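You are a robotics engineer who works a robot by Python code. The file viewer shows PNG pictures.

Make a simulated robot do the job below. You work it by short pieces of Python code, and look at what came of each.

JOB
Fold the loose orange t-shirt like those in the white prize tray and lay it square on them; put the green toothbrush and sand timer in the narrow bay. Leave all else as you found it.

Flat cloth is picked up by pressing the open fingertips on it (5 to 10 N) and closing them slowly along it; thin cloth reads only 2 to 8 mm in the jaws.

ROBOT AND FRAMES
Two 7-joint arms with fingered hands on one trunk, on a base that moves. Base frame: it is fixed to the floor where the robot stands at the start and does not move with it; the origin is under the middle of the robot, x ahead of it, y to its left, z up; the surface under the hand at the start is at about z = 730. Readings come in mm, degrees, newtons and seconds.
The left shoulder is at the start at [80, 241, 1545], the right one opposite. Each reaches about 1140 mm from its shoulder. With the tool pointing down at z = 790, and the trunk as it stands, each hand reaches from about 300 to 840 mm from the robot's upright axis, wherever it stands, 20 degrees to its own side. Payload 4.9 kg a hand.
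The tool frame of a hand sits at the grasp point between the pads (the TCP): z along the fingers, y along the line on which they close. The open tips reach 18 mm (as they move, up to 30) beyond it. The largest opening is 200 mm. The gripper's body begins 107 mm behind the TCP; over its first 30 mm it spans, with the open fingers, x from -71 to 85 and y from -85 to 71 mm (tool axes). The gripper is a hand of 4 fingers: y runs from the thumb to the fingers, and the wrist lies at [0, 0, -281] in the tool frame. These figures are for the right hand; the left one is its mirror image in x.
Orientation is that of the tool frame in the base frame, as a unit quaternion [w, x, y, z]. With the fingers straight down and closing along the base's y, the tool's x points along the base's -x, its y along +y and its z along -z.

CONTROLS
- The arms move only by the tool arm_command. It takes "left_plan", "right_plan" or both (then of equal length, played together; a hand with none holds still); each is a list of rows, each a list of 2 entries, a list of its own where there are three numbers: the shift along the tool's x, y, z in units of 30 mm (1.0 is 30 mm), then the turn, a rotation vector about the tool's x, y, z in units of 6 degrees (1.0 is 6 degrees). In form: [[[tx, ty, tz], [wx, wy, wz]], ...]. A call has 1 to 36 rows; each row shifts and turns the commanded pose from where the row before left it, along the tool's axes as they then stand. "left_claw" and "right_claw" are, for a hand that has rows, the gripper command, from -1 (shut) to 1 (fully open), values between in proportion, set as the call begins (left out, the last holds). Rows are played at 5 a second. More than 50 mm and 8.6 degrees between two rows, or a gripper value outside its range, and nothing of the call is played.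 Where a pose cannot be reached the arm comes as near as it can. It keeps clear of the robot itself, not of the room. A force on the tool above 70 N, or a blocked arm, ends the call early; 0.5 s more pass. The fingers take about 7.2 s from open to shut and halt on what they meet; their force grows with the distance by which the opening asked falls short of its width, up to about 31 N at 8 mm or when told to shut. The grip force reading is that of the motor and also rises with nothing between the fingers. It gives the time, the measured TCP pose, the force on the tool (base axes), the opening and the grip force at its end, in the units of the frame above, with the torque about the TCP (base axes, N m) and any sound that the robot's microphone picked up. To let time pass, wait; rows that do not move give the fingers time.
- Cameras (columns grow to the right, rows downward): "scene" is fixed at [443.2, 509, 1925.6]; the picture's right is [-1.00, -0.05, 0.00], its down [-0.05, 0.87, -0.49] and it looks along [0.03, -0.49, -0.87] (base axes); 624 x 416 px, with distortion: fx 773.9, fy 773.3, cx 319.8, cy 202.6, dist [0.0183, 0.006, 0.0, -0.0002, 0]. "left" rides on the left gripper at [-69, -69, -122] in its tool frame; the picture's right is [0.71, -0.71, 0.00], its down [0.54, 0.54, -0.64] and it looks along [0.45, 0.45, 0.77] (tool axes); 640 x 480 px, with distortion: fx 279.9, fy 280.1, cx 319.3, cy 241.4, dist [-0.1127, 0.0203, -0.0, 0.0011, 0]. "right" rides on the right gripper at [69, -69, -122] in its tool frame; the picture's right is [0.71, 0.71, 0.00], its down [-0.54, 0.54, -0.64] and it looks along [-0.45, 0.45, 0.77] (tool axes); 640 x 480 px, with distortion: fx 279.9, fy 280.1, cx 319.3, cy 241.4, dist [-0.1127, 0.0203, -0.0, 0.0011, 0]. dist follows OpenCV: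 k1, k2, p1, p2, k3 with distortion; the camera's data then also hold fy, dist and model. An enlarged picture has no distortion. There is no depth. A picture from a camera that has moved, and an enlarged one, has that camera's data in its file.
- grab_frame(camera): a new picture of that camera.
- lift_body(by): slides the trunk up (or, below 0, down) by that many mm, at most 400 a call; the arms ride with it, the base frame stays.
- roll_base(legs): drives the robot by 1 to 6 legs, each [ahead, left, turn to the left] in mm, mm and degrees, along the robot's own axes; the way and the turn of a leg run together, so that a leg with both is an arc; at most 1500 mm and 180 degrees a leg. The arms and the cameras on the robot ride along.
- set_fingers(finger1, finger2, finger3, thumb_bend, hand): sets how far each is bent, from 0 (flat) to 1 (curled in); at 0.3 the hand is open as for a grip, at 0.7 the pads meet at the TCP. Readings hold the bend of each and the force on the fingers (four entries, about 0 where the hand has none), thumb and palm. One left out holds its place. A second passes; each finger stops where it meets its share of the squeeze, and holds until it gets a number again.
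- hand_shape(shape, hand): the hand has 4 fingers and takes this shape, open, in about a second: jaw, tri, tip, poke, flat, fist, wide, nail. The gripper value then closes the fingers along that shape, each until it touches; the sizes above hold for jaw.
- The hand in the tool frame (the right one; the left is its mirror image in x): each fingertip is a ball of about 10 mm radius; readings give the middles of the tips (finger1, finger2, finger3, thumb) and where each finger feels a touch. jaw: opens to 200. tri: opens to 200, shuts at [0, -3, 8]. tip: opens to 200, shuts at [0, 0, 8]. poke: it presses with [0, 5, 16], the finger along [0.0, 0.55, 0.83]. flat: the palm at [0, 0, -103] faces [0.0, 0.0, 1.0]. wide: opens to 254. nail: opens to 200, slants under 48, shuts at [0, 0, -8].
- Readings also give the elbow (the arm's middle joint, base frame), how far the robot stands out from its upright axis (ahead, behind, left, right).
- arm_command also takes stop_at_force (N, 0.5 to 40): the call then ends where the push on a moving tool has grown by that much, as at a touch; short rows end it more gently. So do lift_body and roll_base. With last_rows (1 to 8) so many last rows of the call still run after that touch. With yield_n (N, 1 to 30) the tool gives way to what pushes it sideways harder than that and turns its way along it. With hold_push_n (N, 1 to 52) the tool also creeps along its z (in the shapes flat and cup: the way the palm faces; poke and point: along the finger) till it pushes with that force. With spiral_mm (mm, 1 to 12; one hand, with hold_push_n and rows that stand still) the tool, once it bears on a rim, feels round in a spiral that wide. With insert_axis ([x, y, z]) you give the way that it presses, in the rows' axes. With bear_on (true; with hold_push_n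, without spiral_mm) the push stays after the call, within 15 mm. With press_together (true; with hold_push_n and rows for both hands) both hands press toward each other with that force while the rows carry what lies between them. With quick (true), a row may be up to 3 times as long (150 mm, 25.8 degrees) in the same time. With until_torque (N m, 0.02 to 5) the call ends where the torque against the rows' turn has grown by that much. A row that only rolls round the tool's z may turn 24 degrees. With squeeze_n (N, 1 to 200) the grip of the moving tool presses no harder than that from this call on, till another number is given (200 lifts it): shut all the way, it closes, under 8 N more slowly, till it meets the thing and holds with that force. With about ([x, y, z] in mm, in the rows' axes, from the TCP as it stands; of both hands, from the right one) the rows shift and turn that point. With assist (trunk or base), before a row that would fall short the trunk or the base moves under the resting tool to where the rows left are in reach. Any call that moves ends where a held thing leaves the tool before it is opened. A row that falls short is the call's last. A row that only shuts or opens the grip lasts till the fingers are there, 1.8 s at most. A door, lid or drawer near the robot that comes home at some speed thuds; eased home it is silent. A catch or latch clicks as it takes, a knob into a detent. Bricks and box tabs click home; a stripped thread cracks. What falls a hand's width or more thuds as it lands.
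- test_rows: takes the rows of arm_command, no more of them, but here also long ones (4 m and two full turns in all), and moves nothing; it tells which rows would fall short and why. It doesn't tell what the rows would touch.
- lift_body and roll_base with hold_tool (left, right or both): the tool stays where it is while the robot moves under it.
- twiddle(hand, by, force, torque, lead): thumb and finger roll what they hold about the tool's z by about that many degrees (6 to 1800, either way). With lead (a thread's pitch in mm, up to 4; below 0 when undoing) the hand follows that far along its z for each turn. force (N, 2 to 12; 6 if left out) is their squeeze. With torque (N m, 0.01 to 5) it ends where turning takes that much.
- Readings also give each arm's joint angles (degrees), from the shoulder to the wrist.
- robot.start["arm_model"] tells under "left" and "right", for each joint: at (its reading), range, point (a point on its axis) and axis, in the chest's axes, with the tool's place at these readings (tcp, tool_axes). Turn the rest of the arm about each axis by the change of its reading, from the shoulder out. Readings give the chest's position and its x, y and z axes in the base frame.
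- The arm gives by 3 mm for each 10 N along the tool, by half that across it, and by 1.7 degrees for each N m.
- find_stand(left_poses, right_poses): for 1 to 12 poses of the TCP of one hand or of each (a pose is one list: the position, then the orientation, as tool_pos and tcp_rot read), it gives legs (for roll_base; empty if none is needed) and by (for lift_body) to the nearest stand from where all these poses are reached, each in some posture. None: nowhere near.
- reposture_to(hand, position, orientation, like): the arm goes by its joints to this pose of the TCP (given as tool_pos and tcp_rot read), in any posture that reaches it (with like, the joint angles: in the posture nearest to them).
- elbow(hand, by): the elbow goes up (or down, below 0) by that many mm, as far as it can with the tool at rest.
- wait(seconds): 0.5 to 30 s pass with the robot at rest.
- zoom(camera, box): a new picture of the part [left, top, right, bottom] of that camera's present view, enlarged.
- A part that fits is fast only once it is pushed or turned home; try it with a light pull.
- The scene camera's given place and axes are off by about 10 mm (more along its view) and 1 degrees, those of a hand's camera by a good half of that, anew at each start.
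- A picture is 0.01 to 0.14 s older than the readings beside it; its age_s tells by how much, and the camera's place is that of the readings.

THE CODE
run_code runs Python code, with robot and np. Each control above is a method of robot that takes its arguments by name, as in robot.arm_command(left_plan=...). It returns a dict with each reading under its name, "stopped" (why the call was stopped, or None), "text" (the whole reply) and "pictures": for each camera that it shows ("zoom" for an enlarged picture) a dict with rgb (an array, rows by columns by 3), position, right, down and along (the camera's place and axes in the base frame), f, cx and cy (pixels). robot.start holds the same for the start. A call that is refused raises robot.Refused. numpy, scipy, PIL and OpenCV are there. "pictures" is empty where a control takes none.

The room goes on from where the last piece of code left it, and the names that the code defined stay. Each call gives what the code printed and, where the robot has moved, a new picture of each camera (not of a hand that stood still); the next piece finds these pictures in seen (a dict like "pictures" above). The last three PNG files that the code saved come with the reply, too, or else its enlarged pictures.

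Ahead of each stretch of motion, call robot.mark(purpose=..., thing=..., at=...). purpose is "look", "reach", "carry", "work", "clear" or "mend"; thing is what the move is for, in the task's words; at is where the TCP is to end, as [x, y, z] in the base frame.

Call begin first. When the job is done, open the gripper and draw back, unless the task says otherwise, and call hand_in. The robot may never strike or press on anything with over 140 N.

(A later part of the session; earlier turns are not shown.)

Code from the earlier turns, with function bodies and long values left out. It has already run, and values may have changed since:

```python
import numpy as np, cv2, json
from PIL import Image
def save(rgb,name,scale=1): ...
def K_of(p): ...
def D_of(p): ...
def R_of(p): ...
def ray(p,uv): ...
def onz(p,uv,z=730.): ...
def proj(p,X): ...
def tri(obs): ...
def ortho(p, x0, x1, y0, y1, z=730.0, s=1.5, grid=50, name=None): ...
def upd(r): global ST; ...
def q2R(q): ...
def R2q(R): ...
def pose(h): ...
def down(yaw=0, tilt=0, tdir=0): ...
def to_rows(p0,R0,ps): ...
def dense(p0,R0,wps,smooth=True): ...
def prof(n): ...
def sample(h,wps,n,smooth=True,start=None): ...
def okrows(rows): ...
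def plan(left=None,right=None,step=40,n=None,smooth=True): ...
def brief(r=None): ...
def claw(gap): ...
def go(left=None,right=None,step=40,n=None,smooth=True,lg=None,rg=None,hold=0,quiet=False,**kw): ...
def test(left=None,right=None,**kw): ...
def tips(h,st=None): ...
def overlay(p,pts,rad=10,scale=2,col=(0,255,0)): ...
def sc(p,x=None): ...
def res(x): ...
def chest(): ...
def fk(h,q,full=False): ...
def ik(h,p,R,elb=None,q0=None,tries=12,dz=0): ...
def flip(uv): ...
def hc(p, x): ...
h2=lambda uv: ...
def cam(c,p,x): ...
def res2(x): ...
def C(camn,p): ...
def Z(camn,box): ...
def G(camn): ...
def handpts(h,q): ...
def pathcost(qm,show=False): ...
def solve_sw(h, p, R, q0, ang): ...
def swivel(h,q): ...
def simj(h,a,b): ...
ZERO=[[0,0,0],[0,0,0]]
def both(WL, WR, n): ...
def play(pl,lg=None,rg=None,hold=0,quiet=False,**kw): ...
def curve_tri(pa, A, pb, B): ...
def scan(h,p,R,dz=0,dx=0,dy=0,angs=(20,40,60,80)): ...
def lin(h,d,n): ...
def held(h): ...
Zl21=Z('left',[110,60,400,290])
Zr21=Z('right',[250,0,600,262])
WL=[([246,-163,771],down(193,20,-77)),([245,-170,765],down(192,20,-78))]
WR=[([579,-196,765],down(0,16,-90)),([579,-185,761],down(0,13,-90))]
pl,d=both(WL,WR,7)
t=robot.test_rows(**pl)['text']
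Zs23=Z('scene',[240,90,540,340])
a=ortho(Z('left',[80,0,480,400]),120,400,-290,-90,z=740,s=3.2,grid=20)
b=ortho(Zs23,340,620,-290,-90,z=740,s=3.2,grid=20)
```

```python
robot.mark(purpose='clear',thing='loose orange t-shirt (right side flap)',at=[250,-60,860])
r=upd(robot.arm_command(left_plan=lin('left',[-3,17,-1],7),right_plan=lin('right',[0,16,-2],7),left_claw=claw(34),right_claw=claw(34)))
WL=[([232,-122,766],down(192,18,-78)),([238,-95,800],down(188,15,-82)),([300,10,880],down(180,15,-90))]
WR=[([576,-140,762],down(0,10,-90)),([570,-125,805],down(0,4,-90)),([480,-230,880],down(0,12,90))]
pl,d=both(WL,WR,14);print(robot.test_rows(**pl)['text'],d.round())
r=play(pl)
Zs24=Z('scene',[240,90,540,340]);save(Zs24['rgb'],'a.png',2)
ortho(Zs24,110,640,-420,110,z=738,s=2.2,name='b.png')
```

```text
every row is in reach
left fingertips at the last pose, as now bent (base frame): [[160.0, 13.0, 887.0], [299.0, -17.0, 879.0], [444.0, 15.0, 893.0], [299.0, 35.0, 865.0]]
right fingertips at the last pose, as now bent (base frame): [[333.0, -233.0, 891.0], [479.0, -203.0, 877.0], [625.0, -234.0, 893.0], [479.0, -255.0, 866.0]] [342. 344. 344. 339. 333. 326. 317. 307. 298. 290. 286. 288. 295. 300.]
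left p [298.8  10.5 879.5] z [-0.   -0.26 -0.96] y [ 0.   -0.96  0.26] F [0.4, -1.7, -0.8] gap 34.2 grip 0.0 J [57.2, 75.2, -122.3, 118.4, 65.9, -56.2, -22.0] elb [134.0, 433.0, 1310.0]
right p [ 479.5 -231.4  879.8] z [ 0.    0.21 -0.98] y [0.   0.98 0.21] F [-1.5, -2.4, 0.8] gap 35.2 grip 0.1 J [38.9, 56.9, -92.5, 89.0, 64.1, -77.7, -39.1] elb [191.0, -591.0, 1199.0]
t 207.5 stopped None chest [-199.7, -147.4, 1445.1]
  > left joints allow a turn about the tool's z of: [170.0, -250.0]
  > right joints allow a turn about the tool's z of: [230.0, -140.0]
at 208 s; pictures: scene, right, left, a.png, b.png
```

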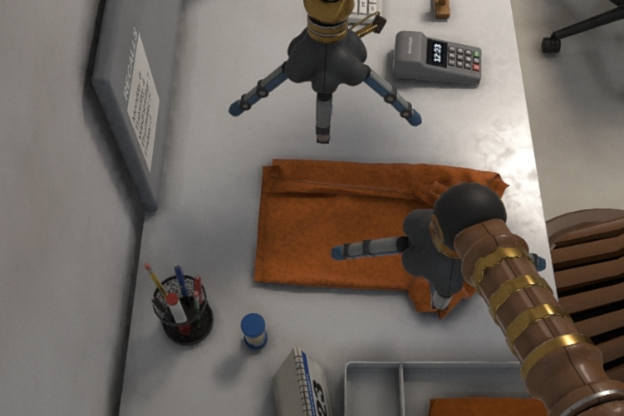

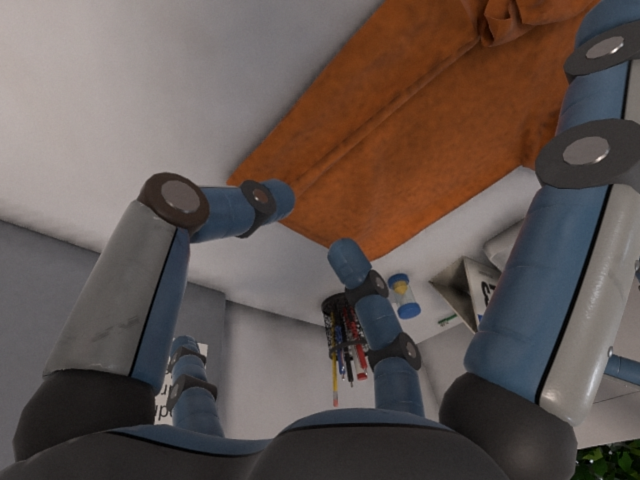

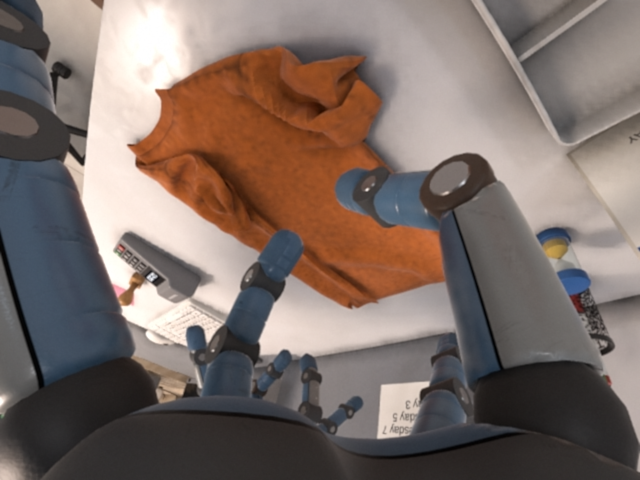

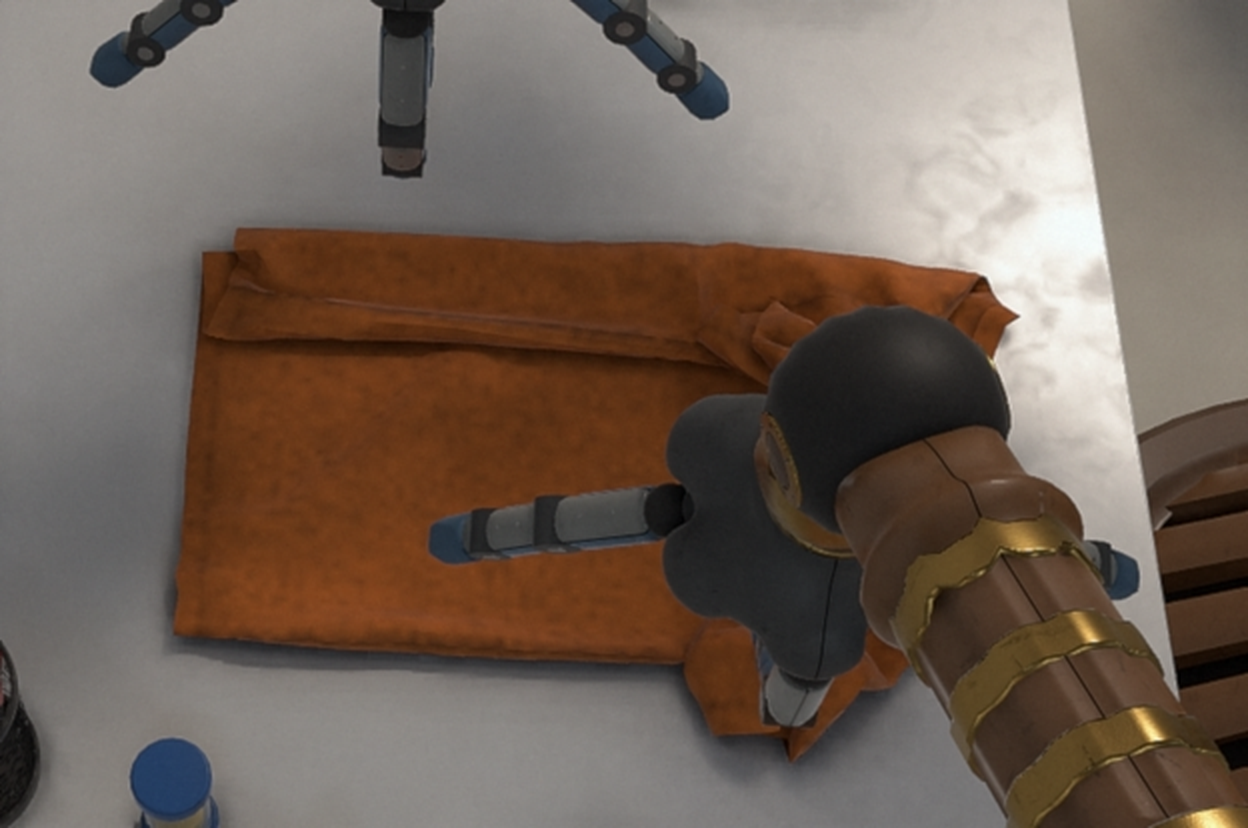

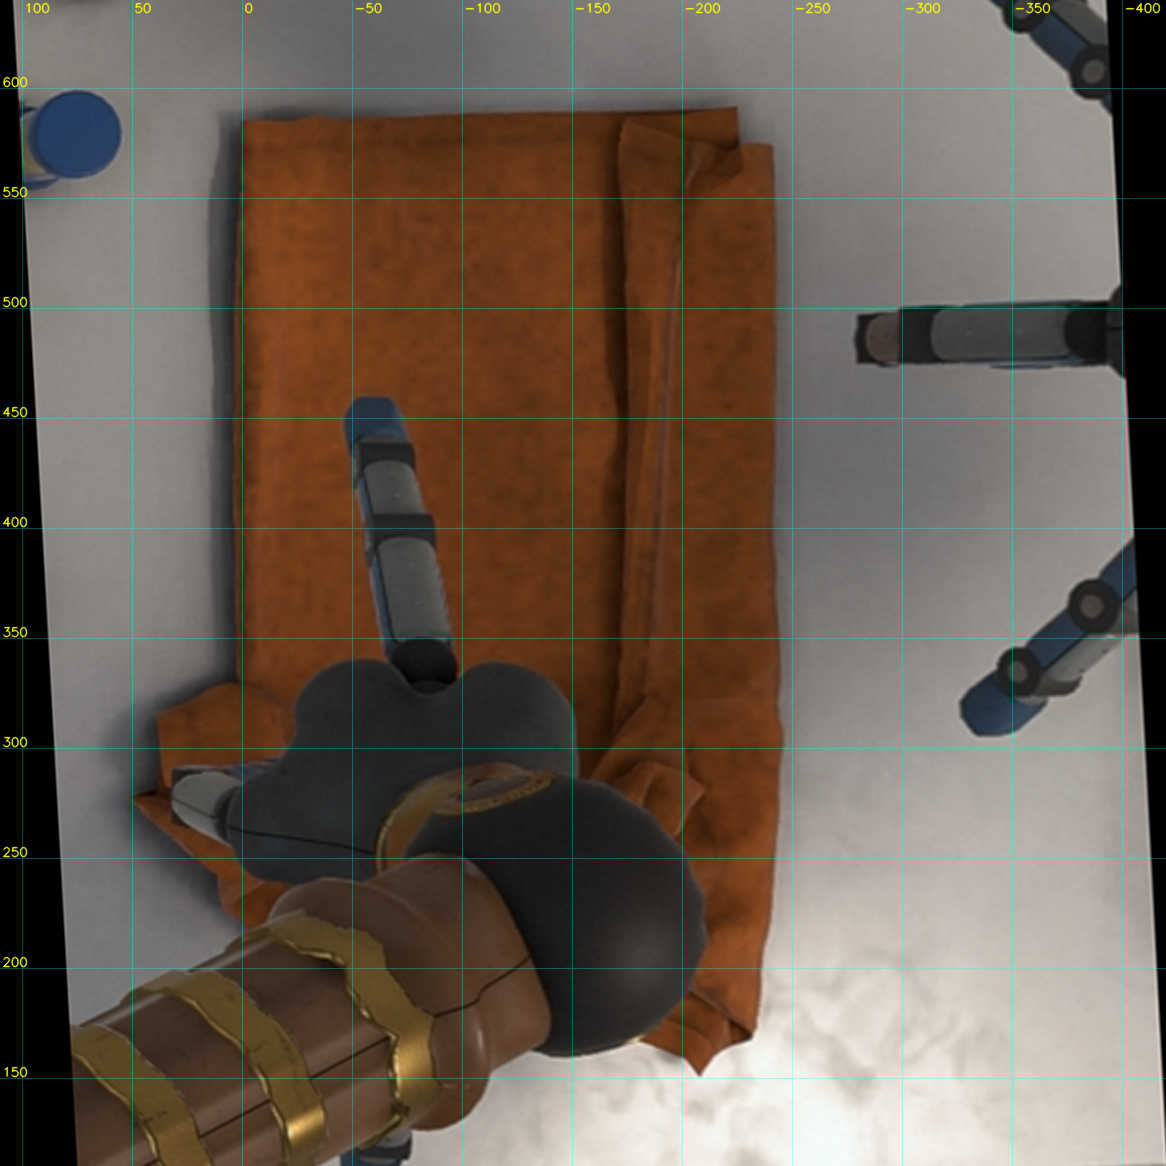

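```python
Zl24=Z('left',[225,25,405,160]);save(Zl24['rgb'][::-1,::-1],'a.png',2)
Zl24b=Z('left',[120,120,300,255]);save(Zl24b['rgb'][::-1,::-1],'b.png',2)
ortho(Z('left',[110,20,410,270]),130,400,-270,90,z=742,s=3.2,grid=20,name='c.png')
```

```text
at 208 s; pictures: a.png, b.png, c.png
```

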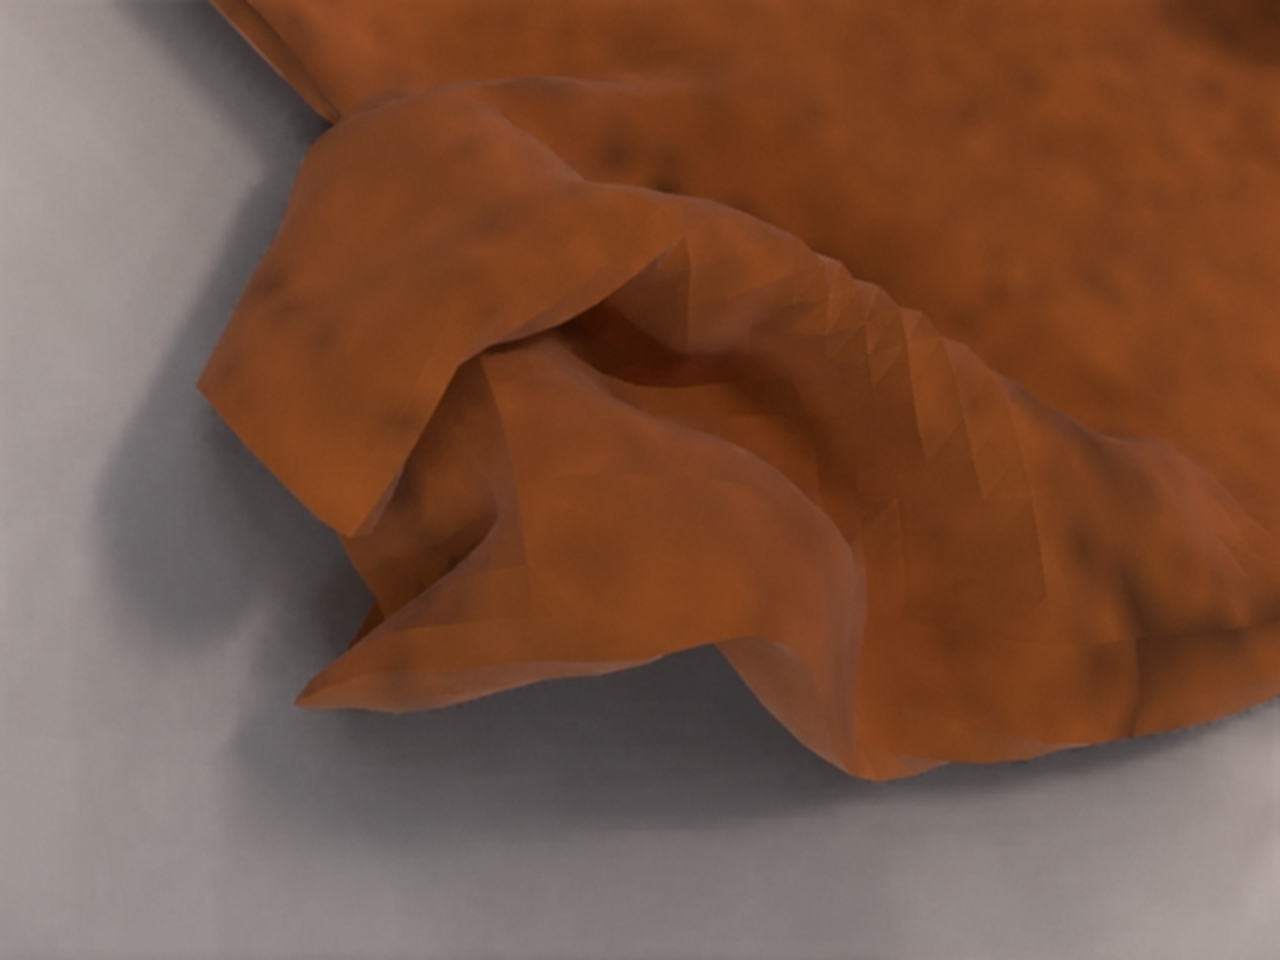

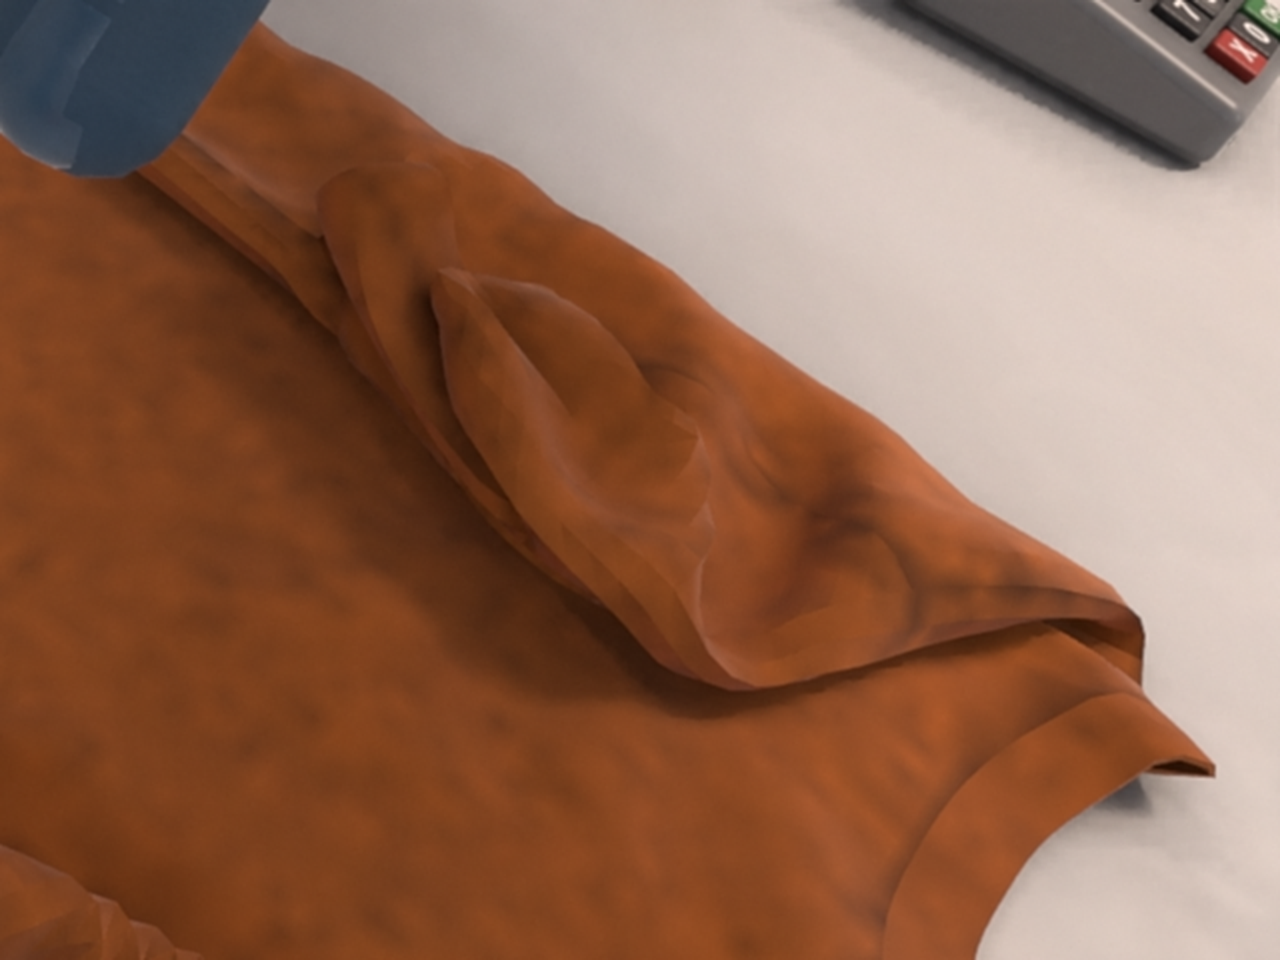

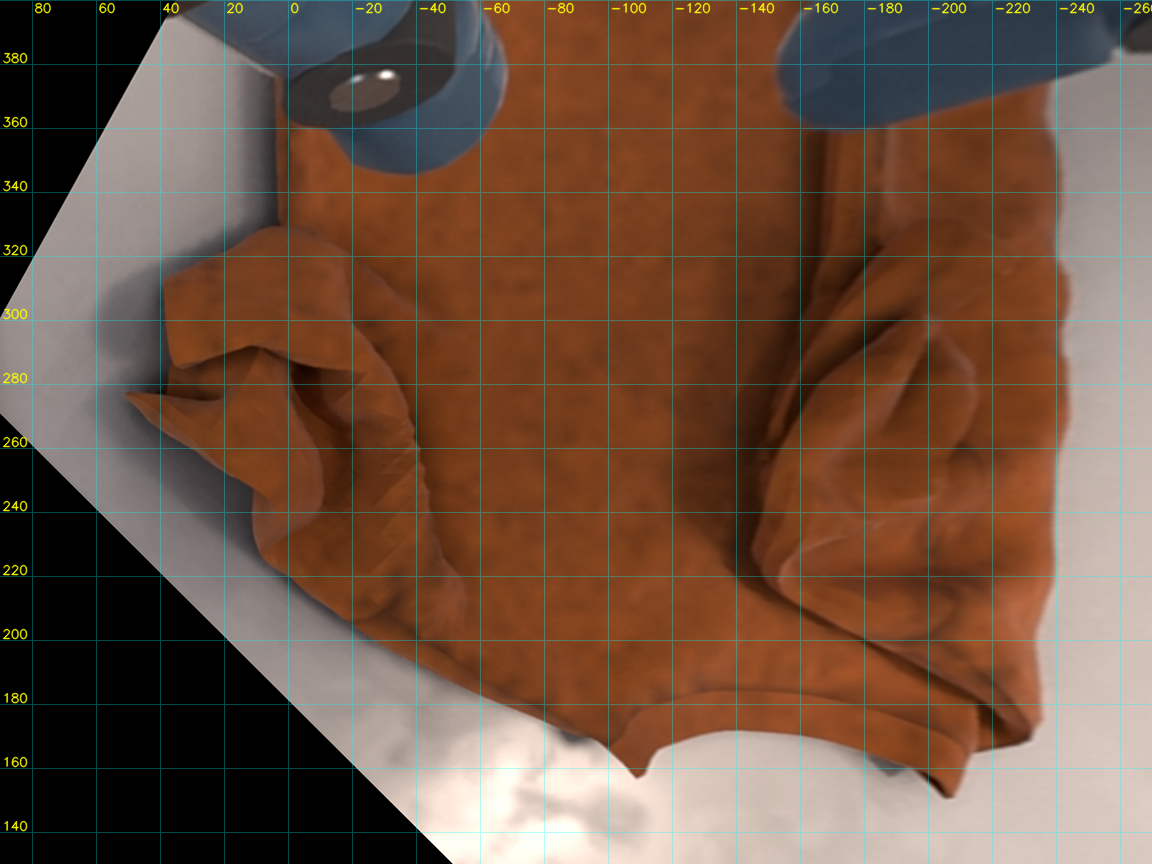

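```python
Zs24b=Z('scene',[405,160,465,205]);save(Zs24b['rgb'],'a.png',2)
Zr24=Z('right',[440,0,570,97]);save(Zr24['rgb'][::-1,::-1],'b.png',2)
for z in(745,755,765,775):
    X=onz(Zl24b,flip((445,272)),z)[0];print(X.round(),(proj(Zs24b,X)[0]*2+1).round(),(np.array([1280,960])-(proj(Zr24,X)[0]+.5)*2).round())
X,e=tri([(Zs24,h2((790,760))),(Zl24,flip((296,705)))]);print('tipL',X.round(),e)
X,e=tri([(Zs24,h2((714,735))),(Zl24,flip((197,387)))]);print('cuffL',X.round(),e)
```

```text
[ 300. -196.  745.] [442. 470.] [719. 974.]
[ 298. -183.  755.] [483. 535.] [580. 847.]
[ 295. -170.  765.] [524. 602.] [442. 720.]
[ 292. -157.  775.] [567. 670.] [304. 593.]
tipL [278.  50. 739.] [0.39743506446839455, 0.3974350644683765]
cuffL [315.  37. 736.] [0.3585935960265194, 0.35859359602645147]
at 208 s; pictures: a.png, b.png
```

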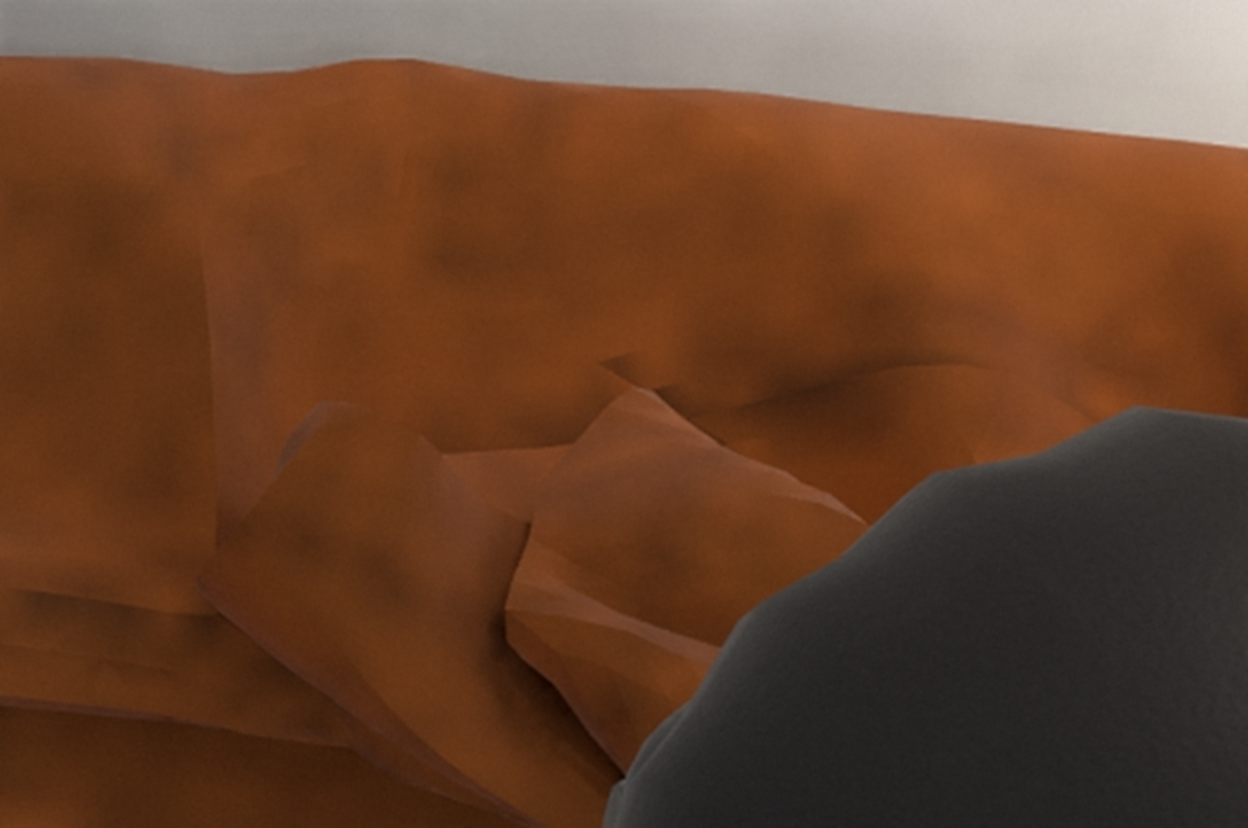

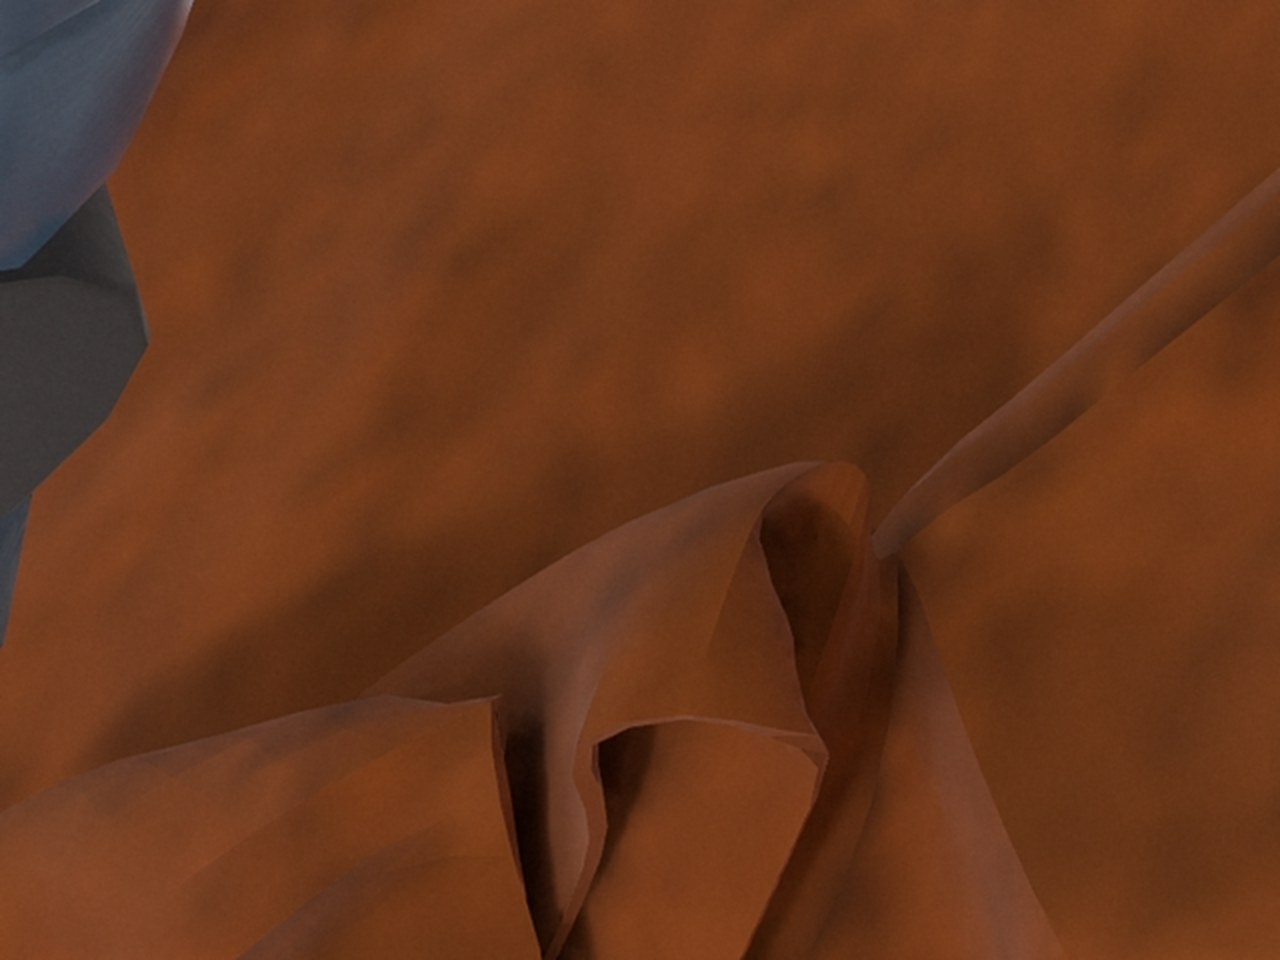

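```python
WL=[([440,10,870],down(180,10,-90)),([560,-20,815],down(180,3,-90)),([572,-24,790],down(180))]
WR=[([370,-225,860],down(0,10,90)),([288,-172,820],down(-10,8,80)),([282,-166,795],down(-12,8,78))]
pl,d=both(WL,WR,12);print(robot.test_rows(**pl)['text'],d.round())
robot.mark(purpose='reach',thing='loose orange t-shirt (right sleeve tip, left hem corner)',at=[282,-166,766])
r=play(pl,rg=30,lg=34)
Zr25=Z('right',[220,110,420,260]);T=tips('right')
Image.fromarray(overlay(Zr25,[T[1]-[0,0,29],T[3]-[0,0,29],[295,-170,766]])[::-1,::-1]).save('a.png')
Zl25=Z('left',[220,90,440,255]);ortho(Zl25,520,620,-80,30,z=735,s=6,grid=10,name='b.png')
```

```text
every row is in reach
left fingertips at the last pose, as now bent (base frame): [[427.0, -23.0, 804.0], [573.0, -50.0, 783.0], [718.0, -22.0, 805.0], [573.0, 4.0, 783.0]]
right fingertips at the last pose, as now bent (base frame): [[138.0, -138.0, 807.0], [287.0, -139.0, 790.0], [424.0, -198.0, 807.0], [276.0, -191.0, 783.0]] [290. 269. 249. 239. 240. 249. 259. 273. 291. 309. 319. 323.]
left p [572.8 -22.4 791.4] z [ 0. -0. -1.] y [ 0. -1.  0.] F [0.1, -0.9, 0.9] gap 34.2 grip 0.0 J [19.9, 69.5, -110.6, 57.6, 82.0, -61.9, -46.4] elb [276.0, 197.0, 1273.0]
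right p [ 281.5 -166.   794.5] z [ 0.03  0.13 -0.99] y [0.2  0.97 0.14] F [0.0, -1.3, 0.6] gap 28.5 grip 0.0 J [47.8, 43.4, -111.2, 108.5, 40.6, -81.7, -8.1] elb [102.0, -583.0, 1109.0]
t 211.1 stopped None chest [-199.3, -148.3, 1443.8]
  > left joints allow a turn about the tool's z of: [120.0, -220.0]
  > right joints allow a turn about the tool's z of: [220.0, -210.0]
at 211 s; pictures: scene, right, left, a.png, b.png
```

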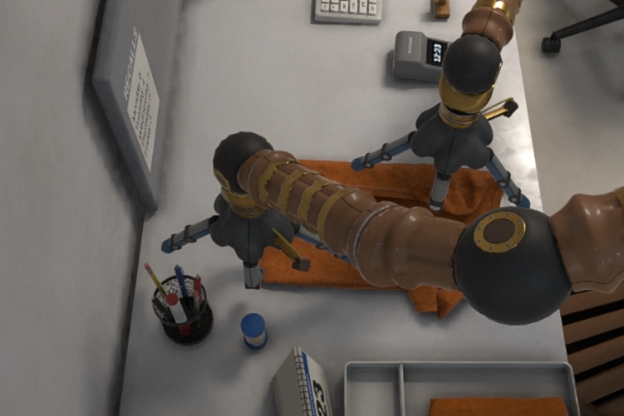

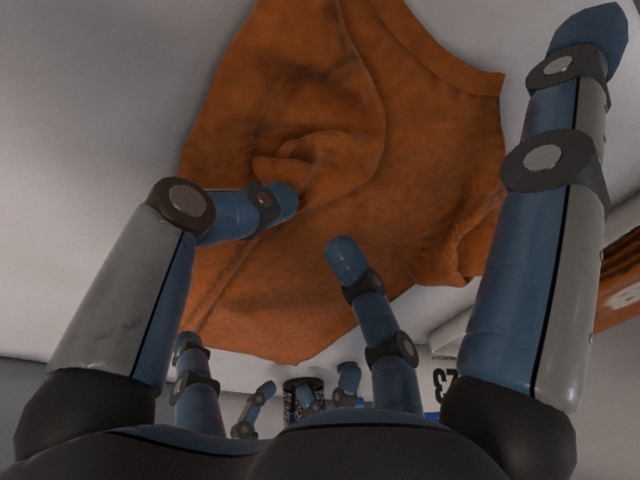

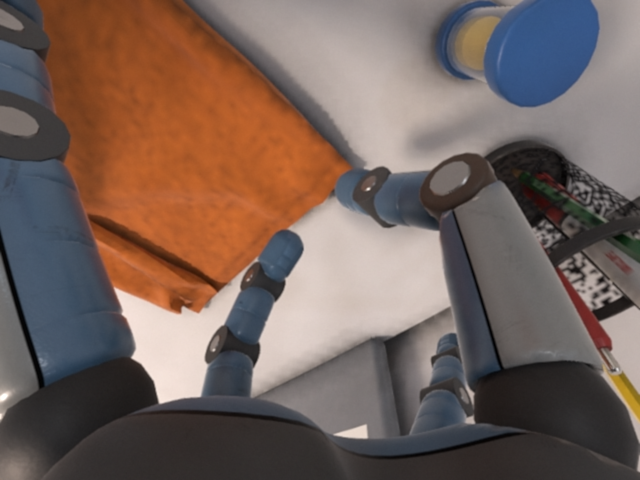

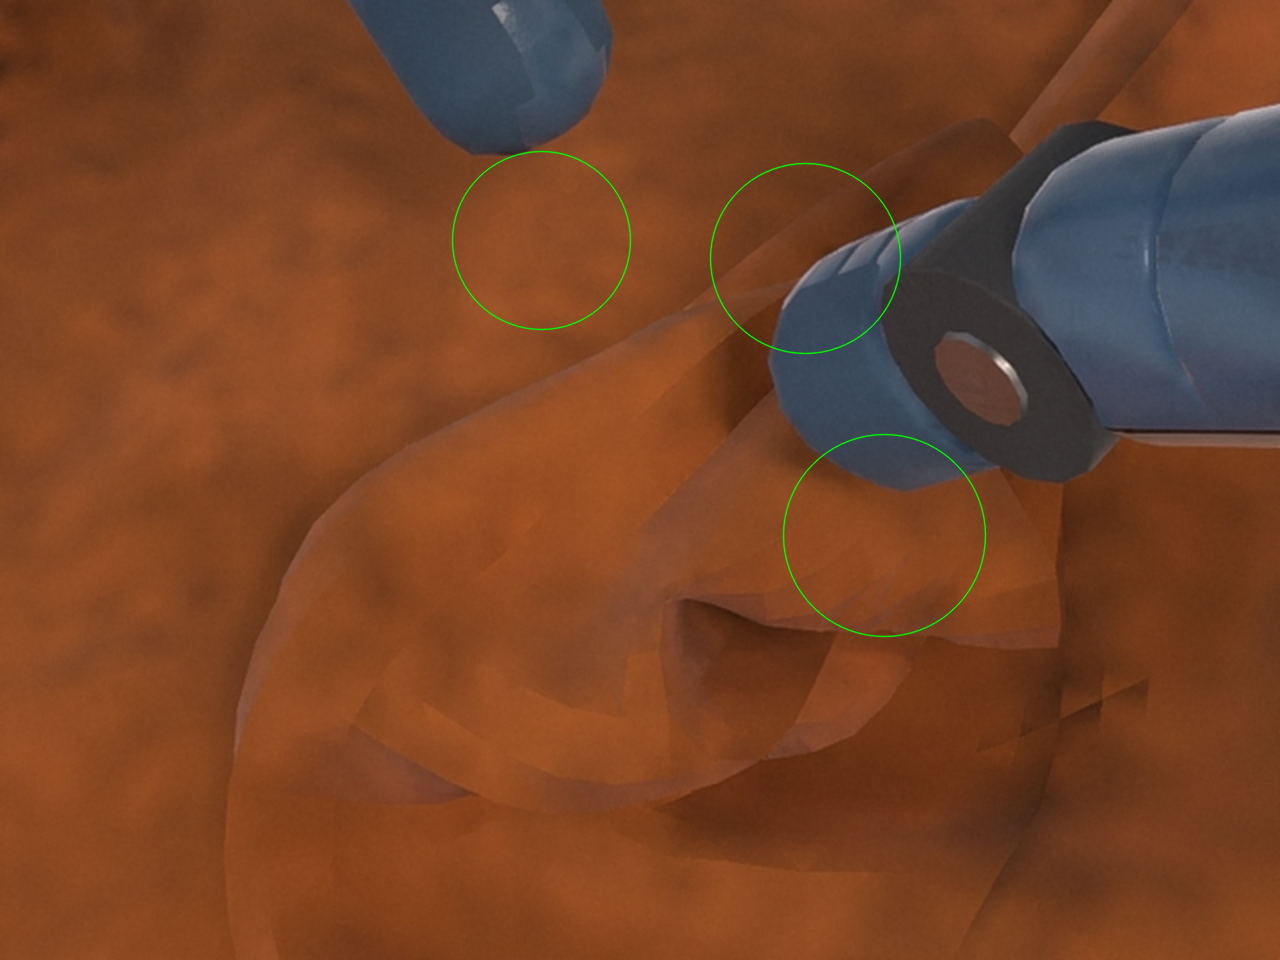

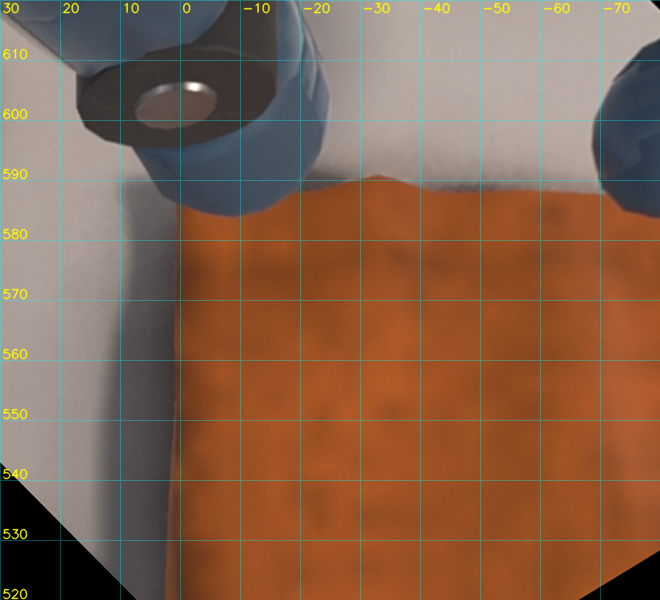

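```python
Rr=down(-12,8,78)
r=go(right=[([283,-168,768],Rr)],step=14,quiet=True)
r=upd(robot.arm_command(right_plan=[ZERO]*7,right_claw=-1,squeeze_n=14));print(held('right'),r['stopped'])
if held('right')[0]>16.5:
    robot.mark(purpose='work',thing='loose orange t-shirt (lay the right sleeve flat)',at=[277,-112,762])
    r=go(right=[([281,-158,785],down(-5,4,85)),([278,-130,785],down(10,0)),([277,-112,763],down(20,8,-70))],step=16);print(held('right'))
Zr26=Z('right',[120,20,480,290]);save(Zr26['rgb'][::-1,::-1],'a.png',2)
Zs26=Z('scene',[380,140,520,250]);save(Zs26['rgb'],'b.png',2)
```

```text
(18.7, [1.0, 8.0, 12.0], [-0.0, -10.0, 12.0], 13.6) None
left p [573.2 -22.4 791.1] z [ 0. -0. -1.] y [ 0. -1.  0.] F [-0.2, -0.7, 0.8] gap 34.2 grip 0.0 J [19.8, 69.4, -110.6, 57.5, 82.0, -61.9, -46.5] elb [276.0, 197.0, 1273.0]
right p [ 277.6 -111.7  763. ] z [ 0.04 -0.12 -0.99] y [-0.34  0.93 -0.13] F [-1.5, 0.0, 0.3] gap 0.0 grip 13.8 J [21.8, 49.1, -108.4, 95.9, 43.4, -87.1, -24.9] elb [195.0, -475.0, 1142.0]
t 219.1 stopped None chest [-198.9, -147.5, 1444.3]
  > right joints allow a turn about the tool's z of: [240.0, -170.0]
(18.1, [1.0, 9.0, 12.0], [-0.0, -9.0, 12.0], 13.8)
at 219 s; pictures: scene, right, a.png, b.png
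```

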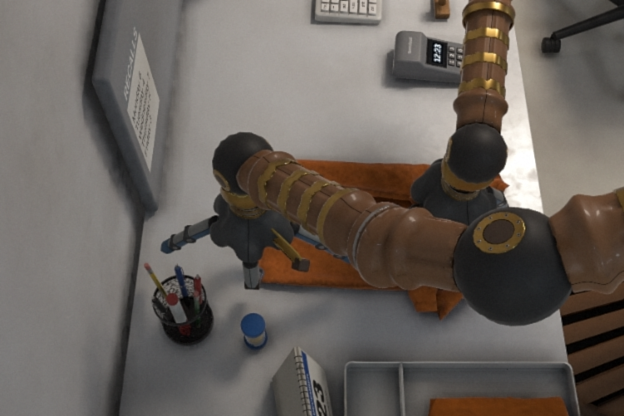

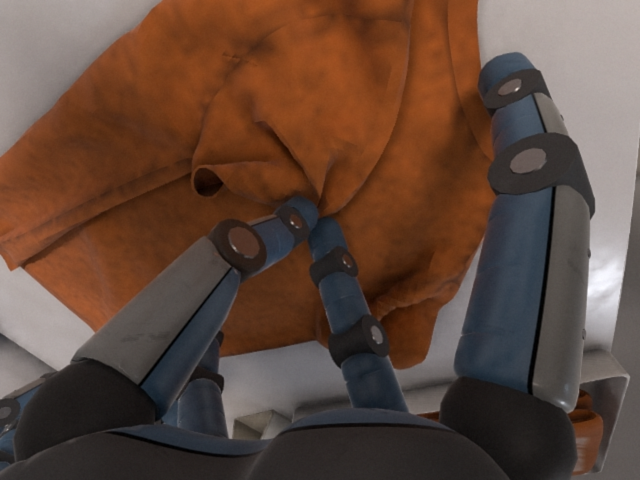

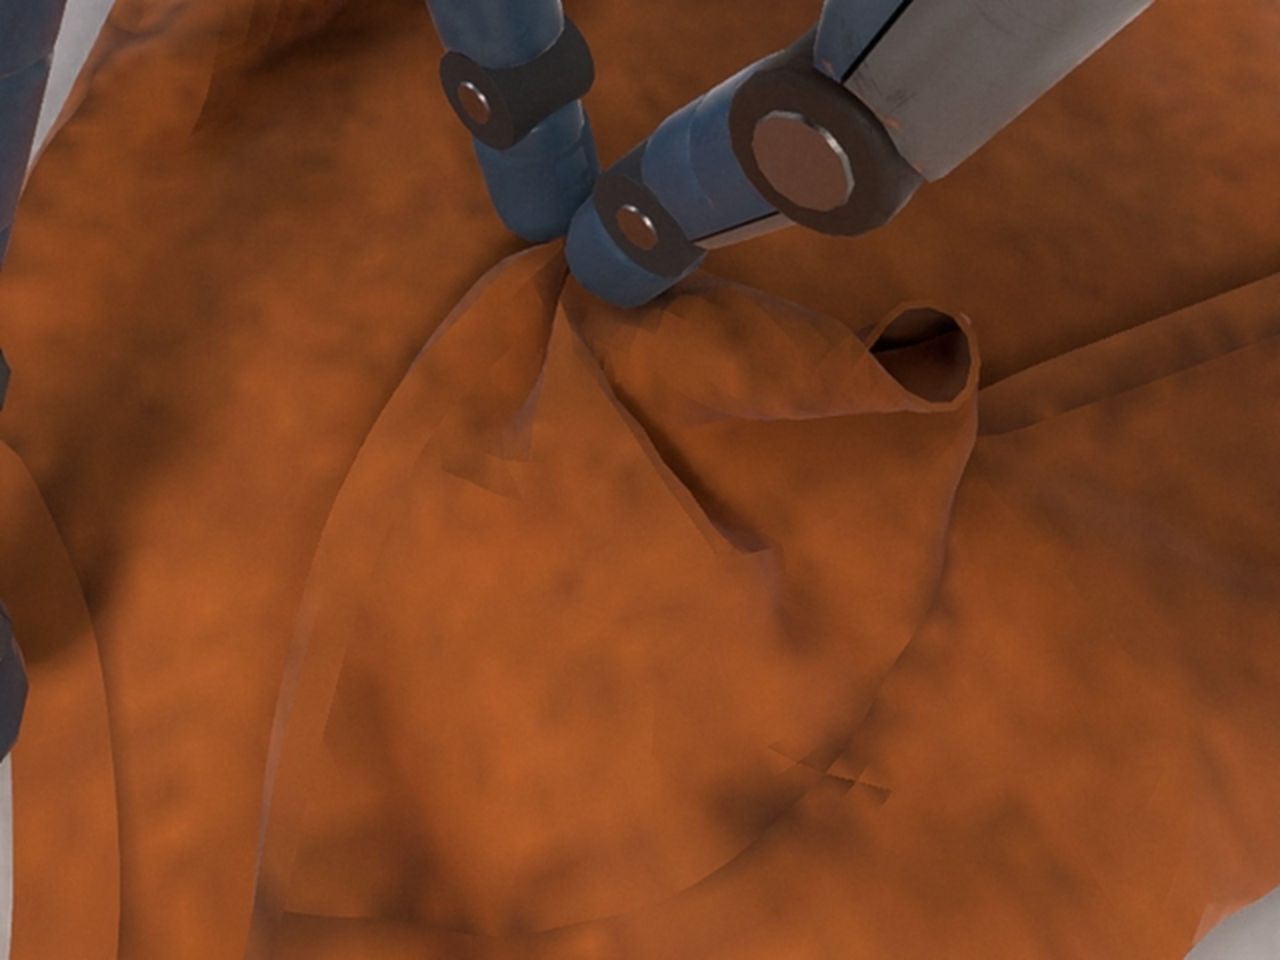

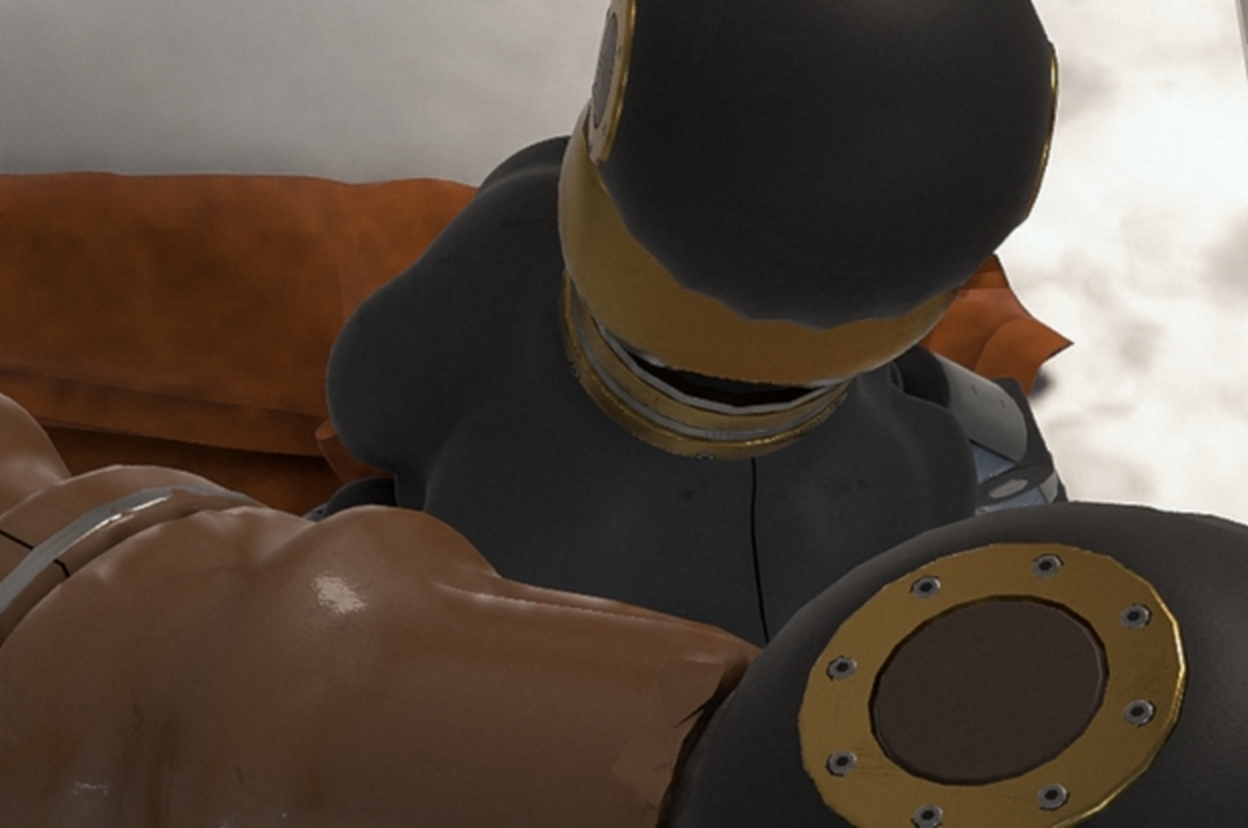

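```python
ps=G('scene'); 
print(pose('left')[0],pose('right')[0],held('left'),held('right'))
```

```text
[573.2 -22.4 791.1] [ 277.6 -111.7  763. ] (54.1, [0.0, 27.0, 8.0], [-1.0, -28.0, 8.0], 0.0) (18.1, [1.0, 9.0, 12.0], [-0.0, -9.0, 12.0], 13.8)
at 219 s; pictures: none, as the robot has not moved
```

```python
ps=G('scene'); pl_=G('left'); pr_=G('right')
zs=Z('scene',[200,40,600,330])
ortho(zs,100,680,-400,150,z=735,s=1.6,name='a.png')
save(pl_['rgb'][::-1,::-1],'b.png',2)
save(pr_['rgb'],'c.png',2)
brief()
```

```text
left p [573.2 -22.4 791.1] z [ 0. -0. -1.] y [ 0. -1.  0.] F [-0.2, -0.7, 0.8] gap 34.2 grip 0.0 J [19.8, 69.4, -110.6, 57.5, 82.0, -61.9, -46.5] elb [276.0, 197.0, 1273.0]
right p [ 277.6 -111.7  763. ] z [ 0.04 -0.12 -0.99] y [-0.34  0.93 -0.13] F [-1.5, 0.0, 0.3] gap 0.0 grip 13.8 J [21.8, 49.1, -108.4, 95.9, 43.4, -87.1, -24.9] elb [195.0, -475.0, 1142.0]
t 219.1 stopped None chest [-198.9, -147.5, 1444.3]
at 219 s; pictures: a.png, b.png, c.png
```

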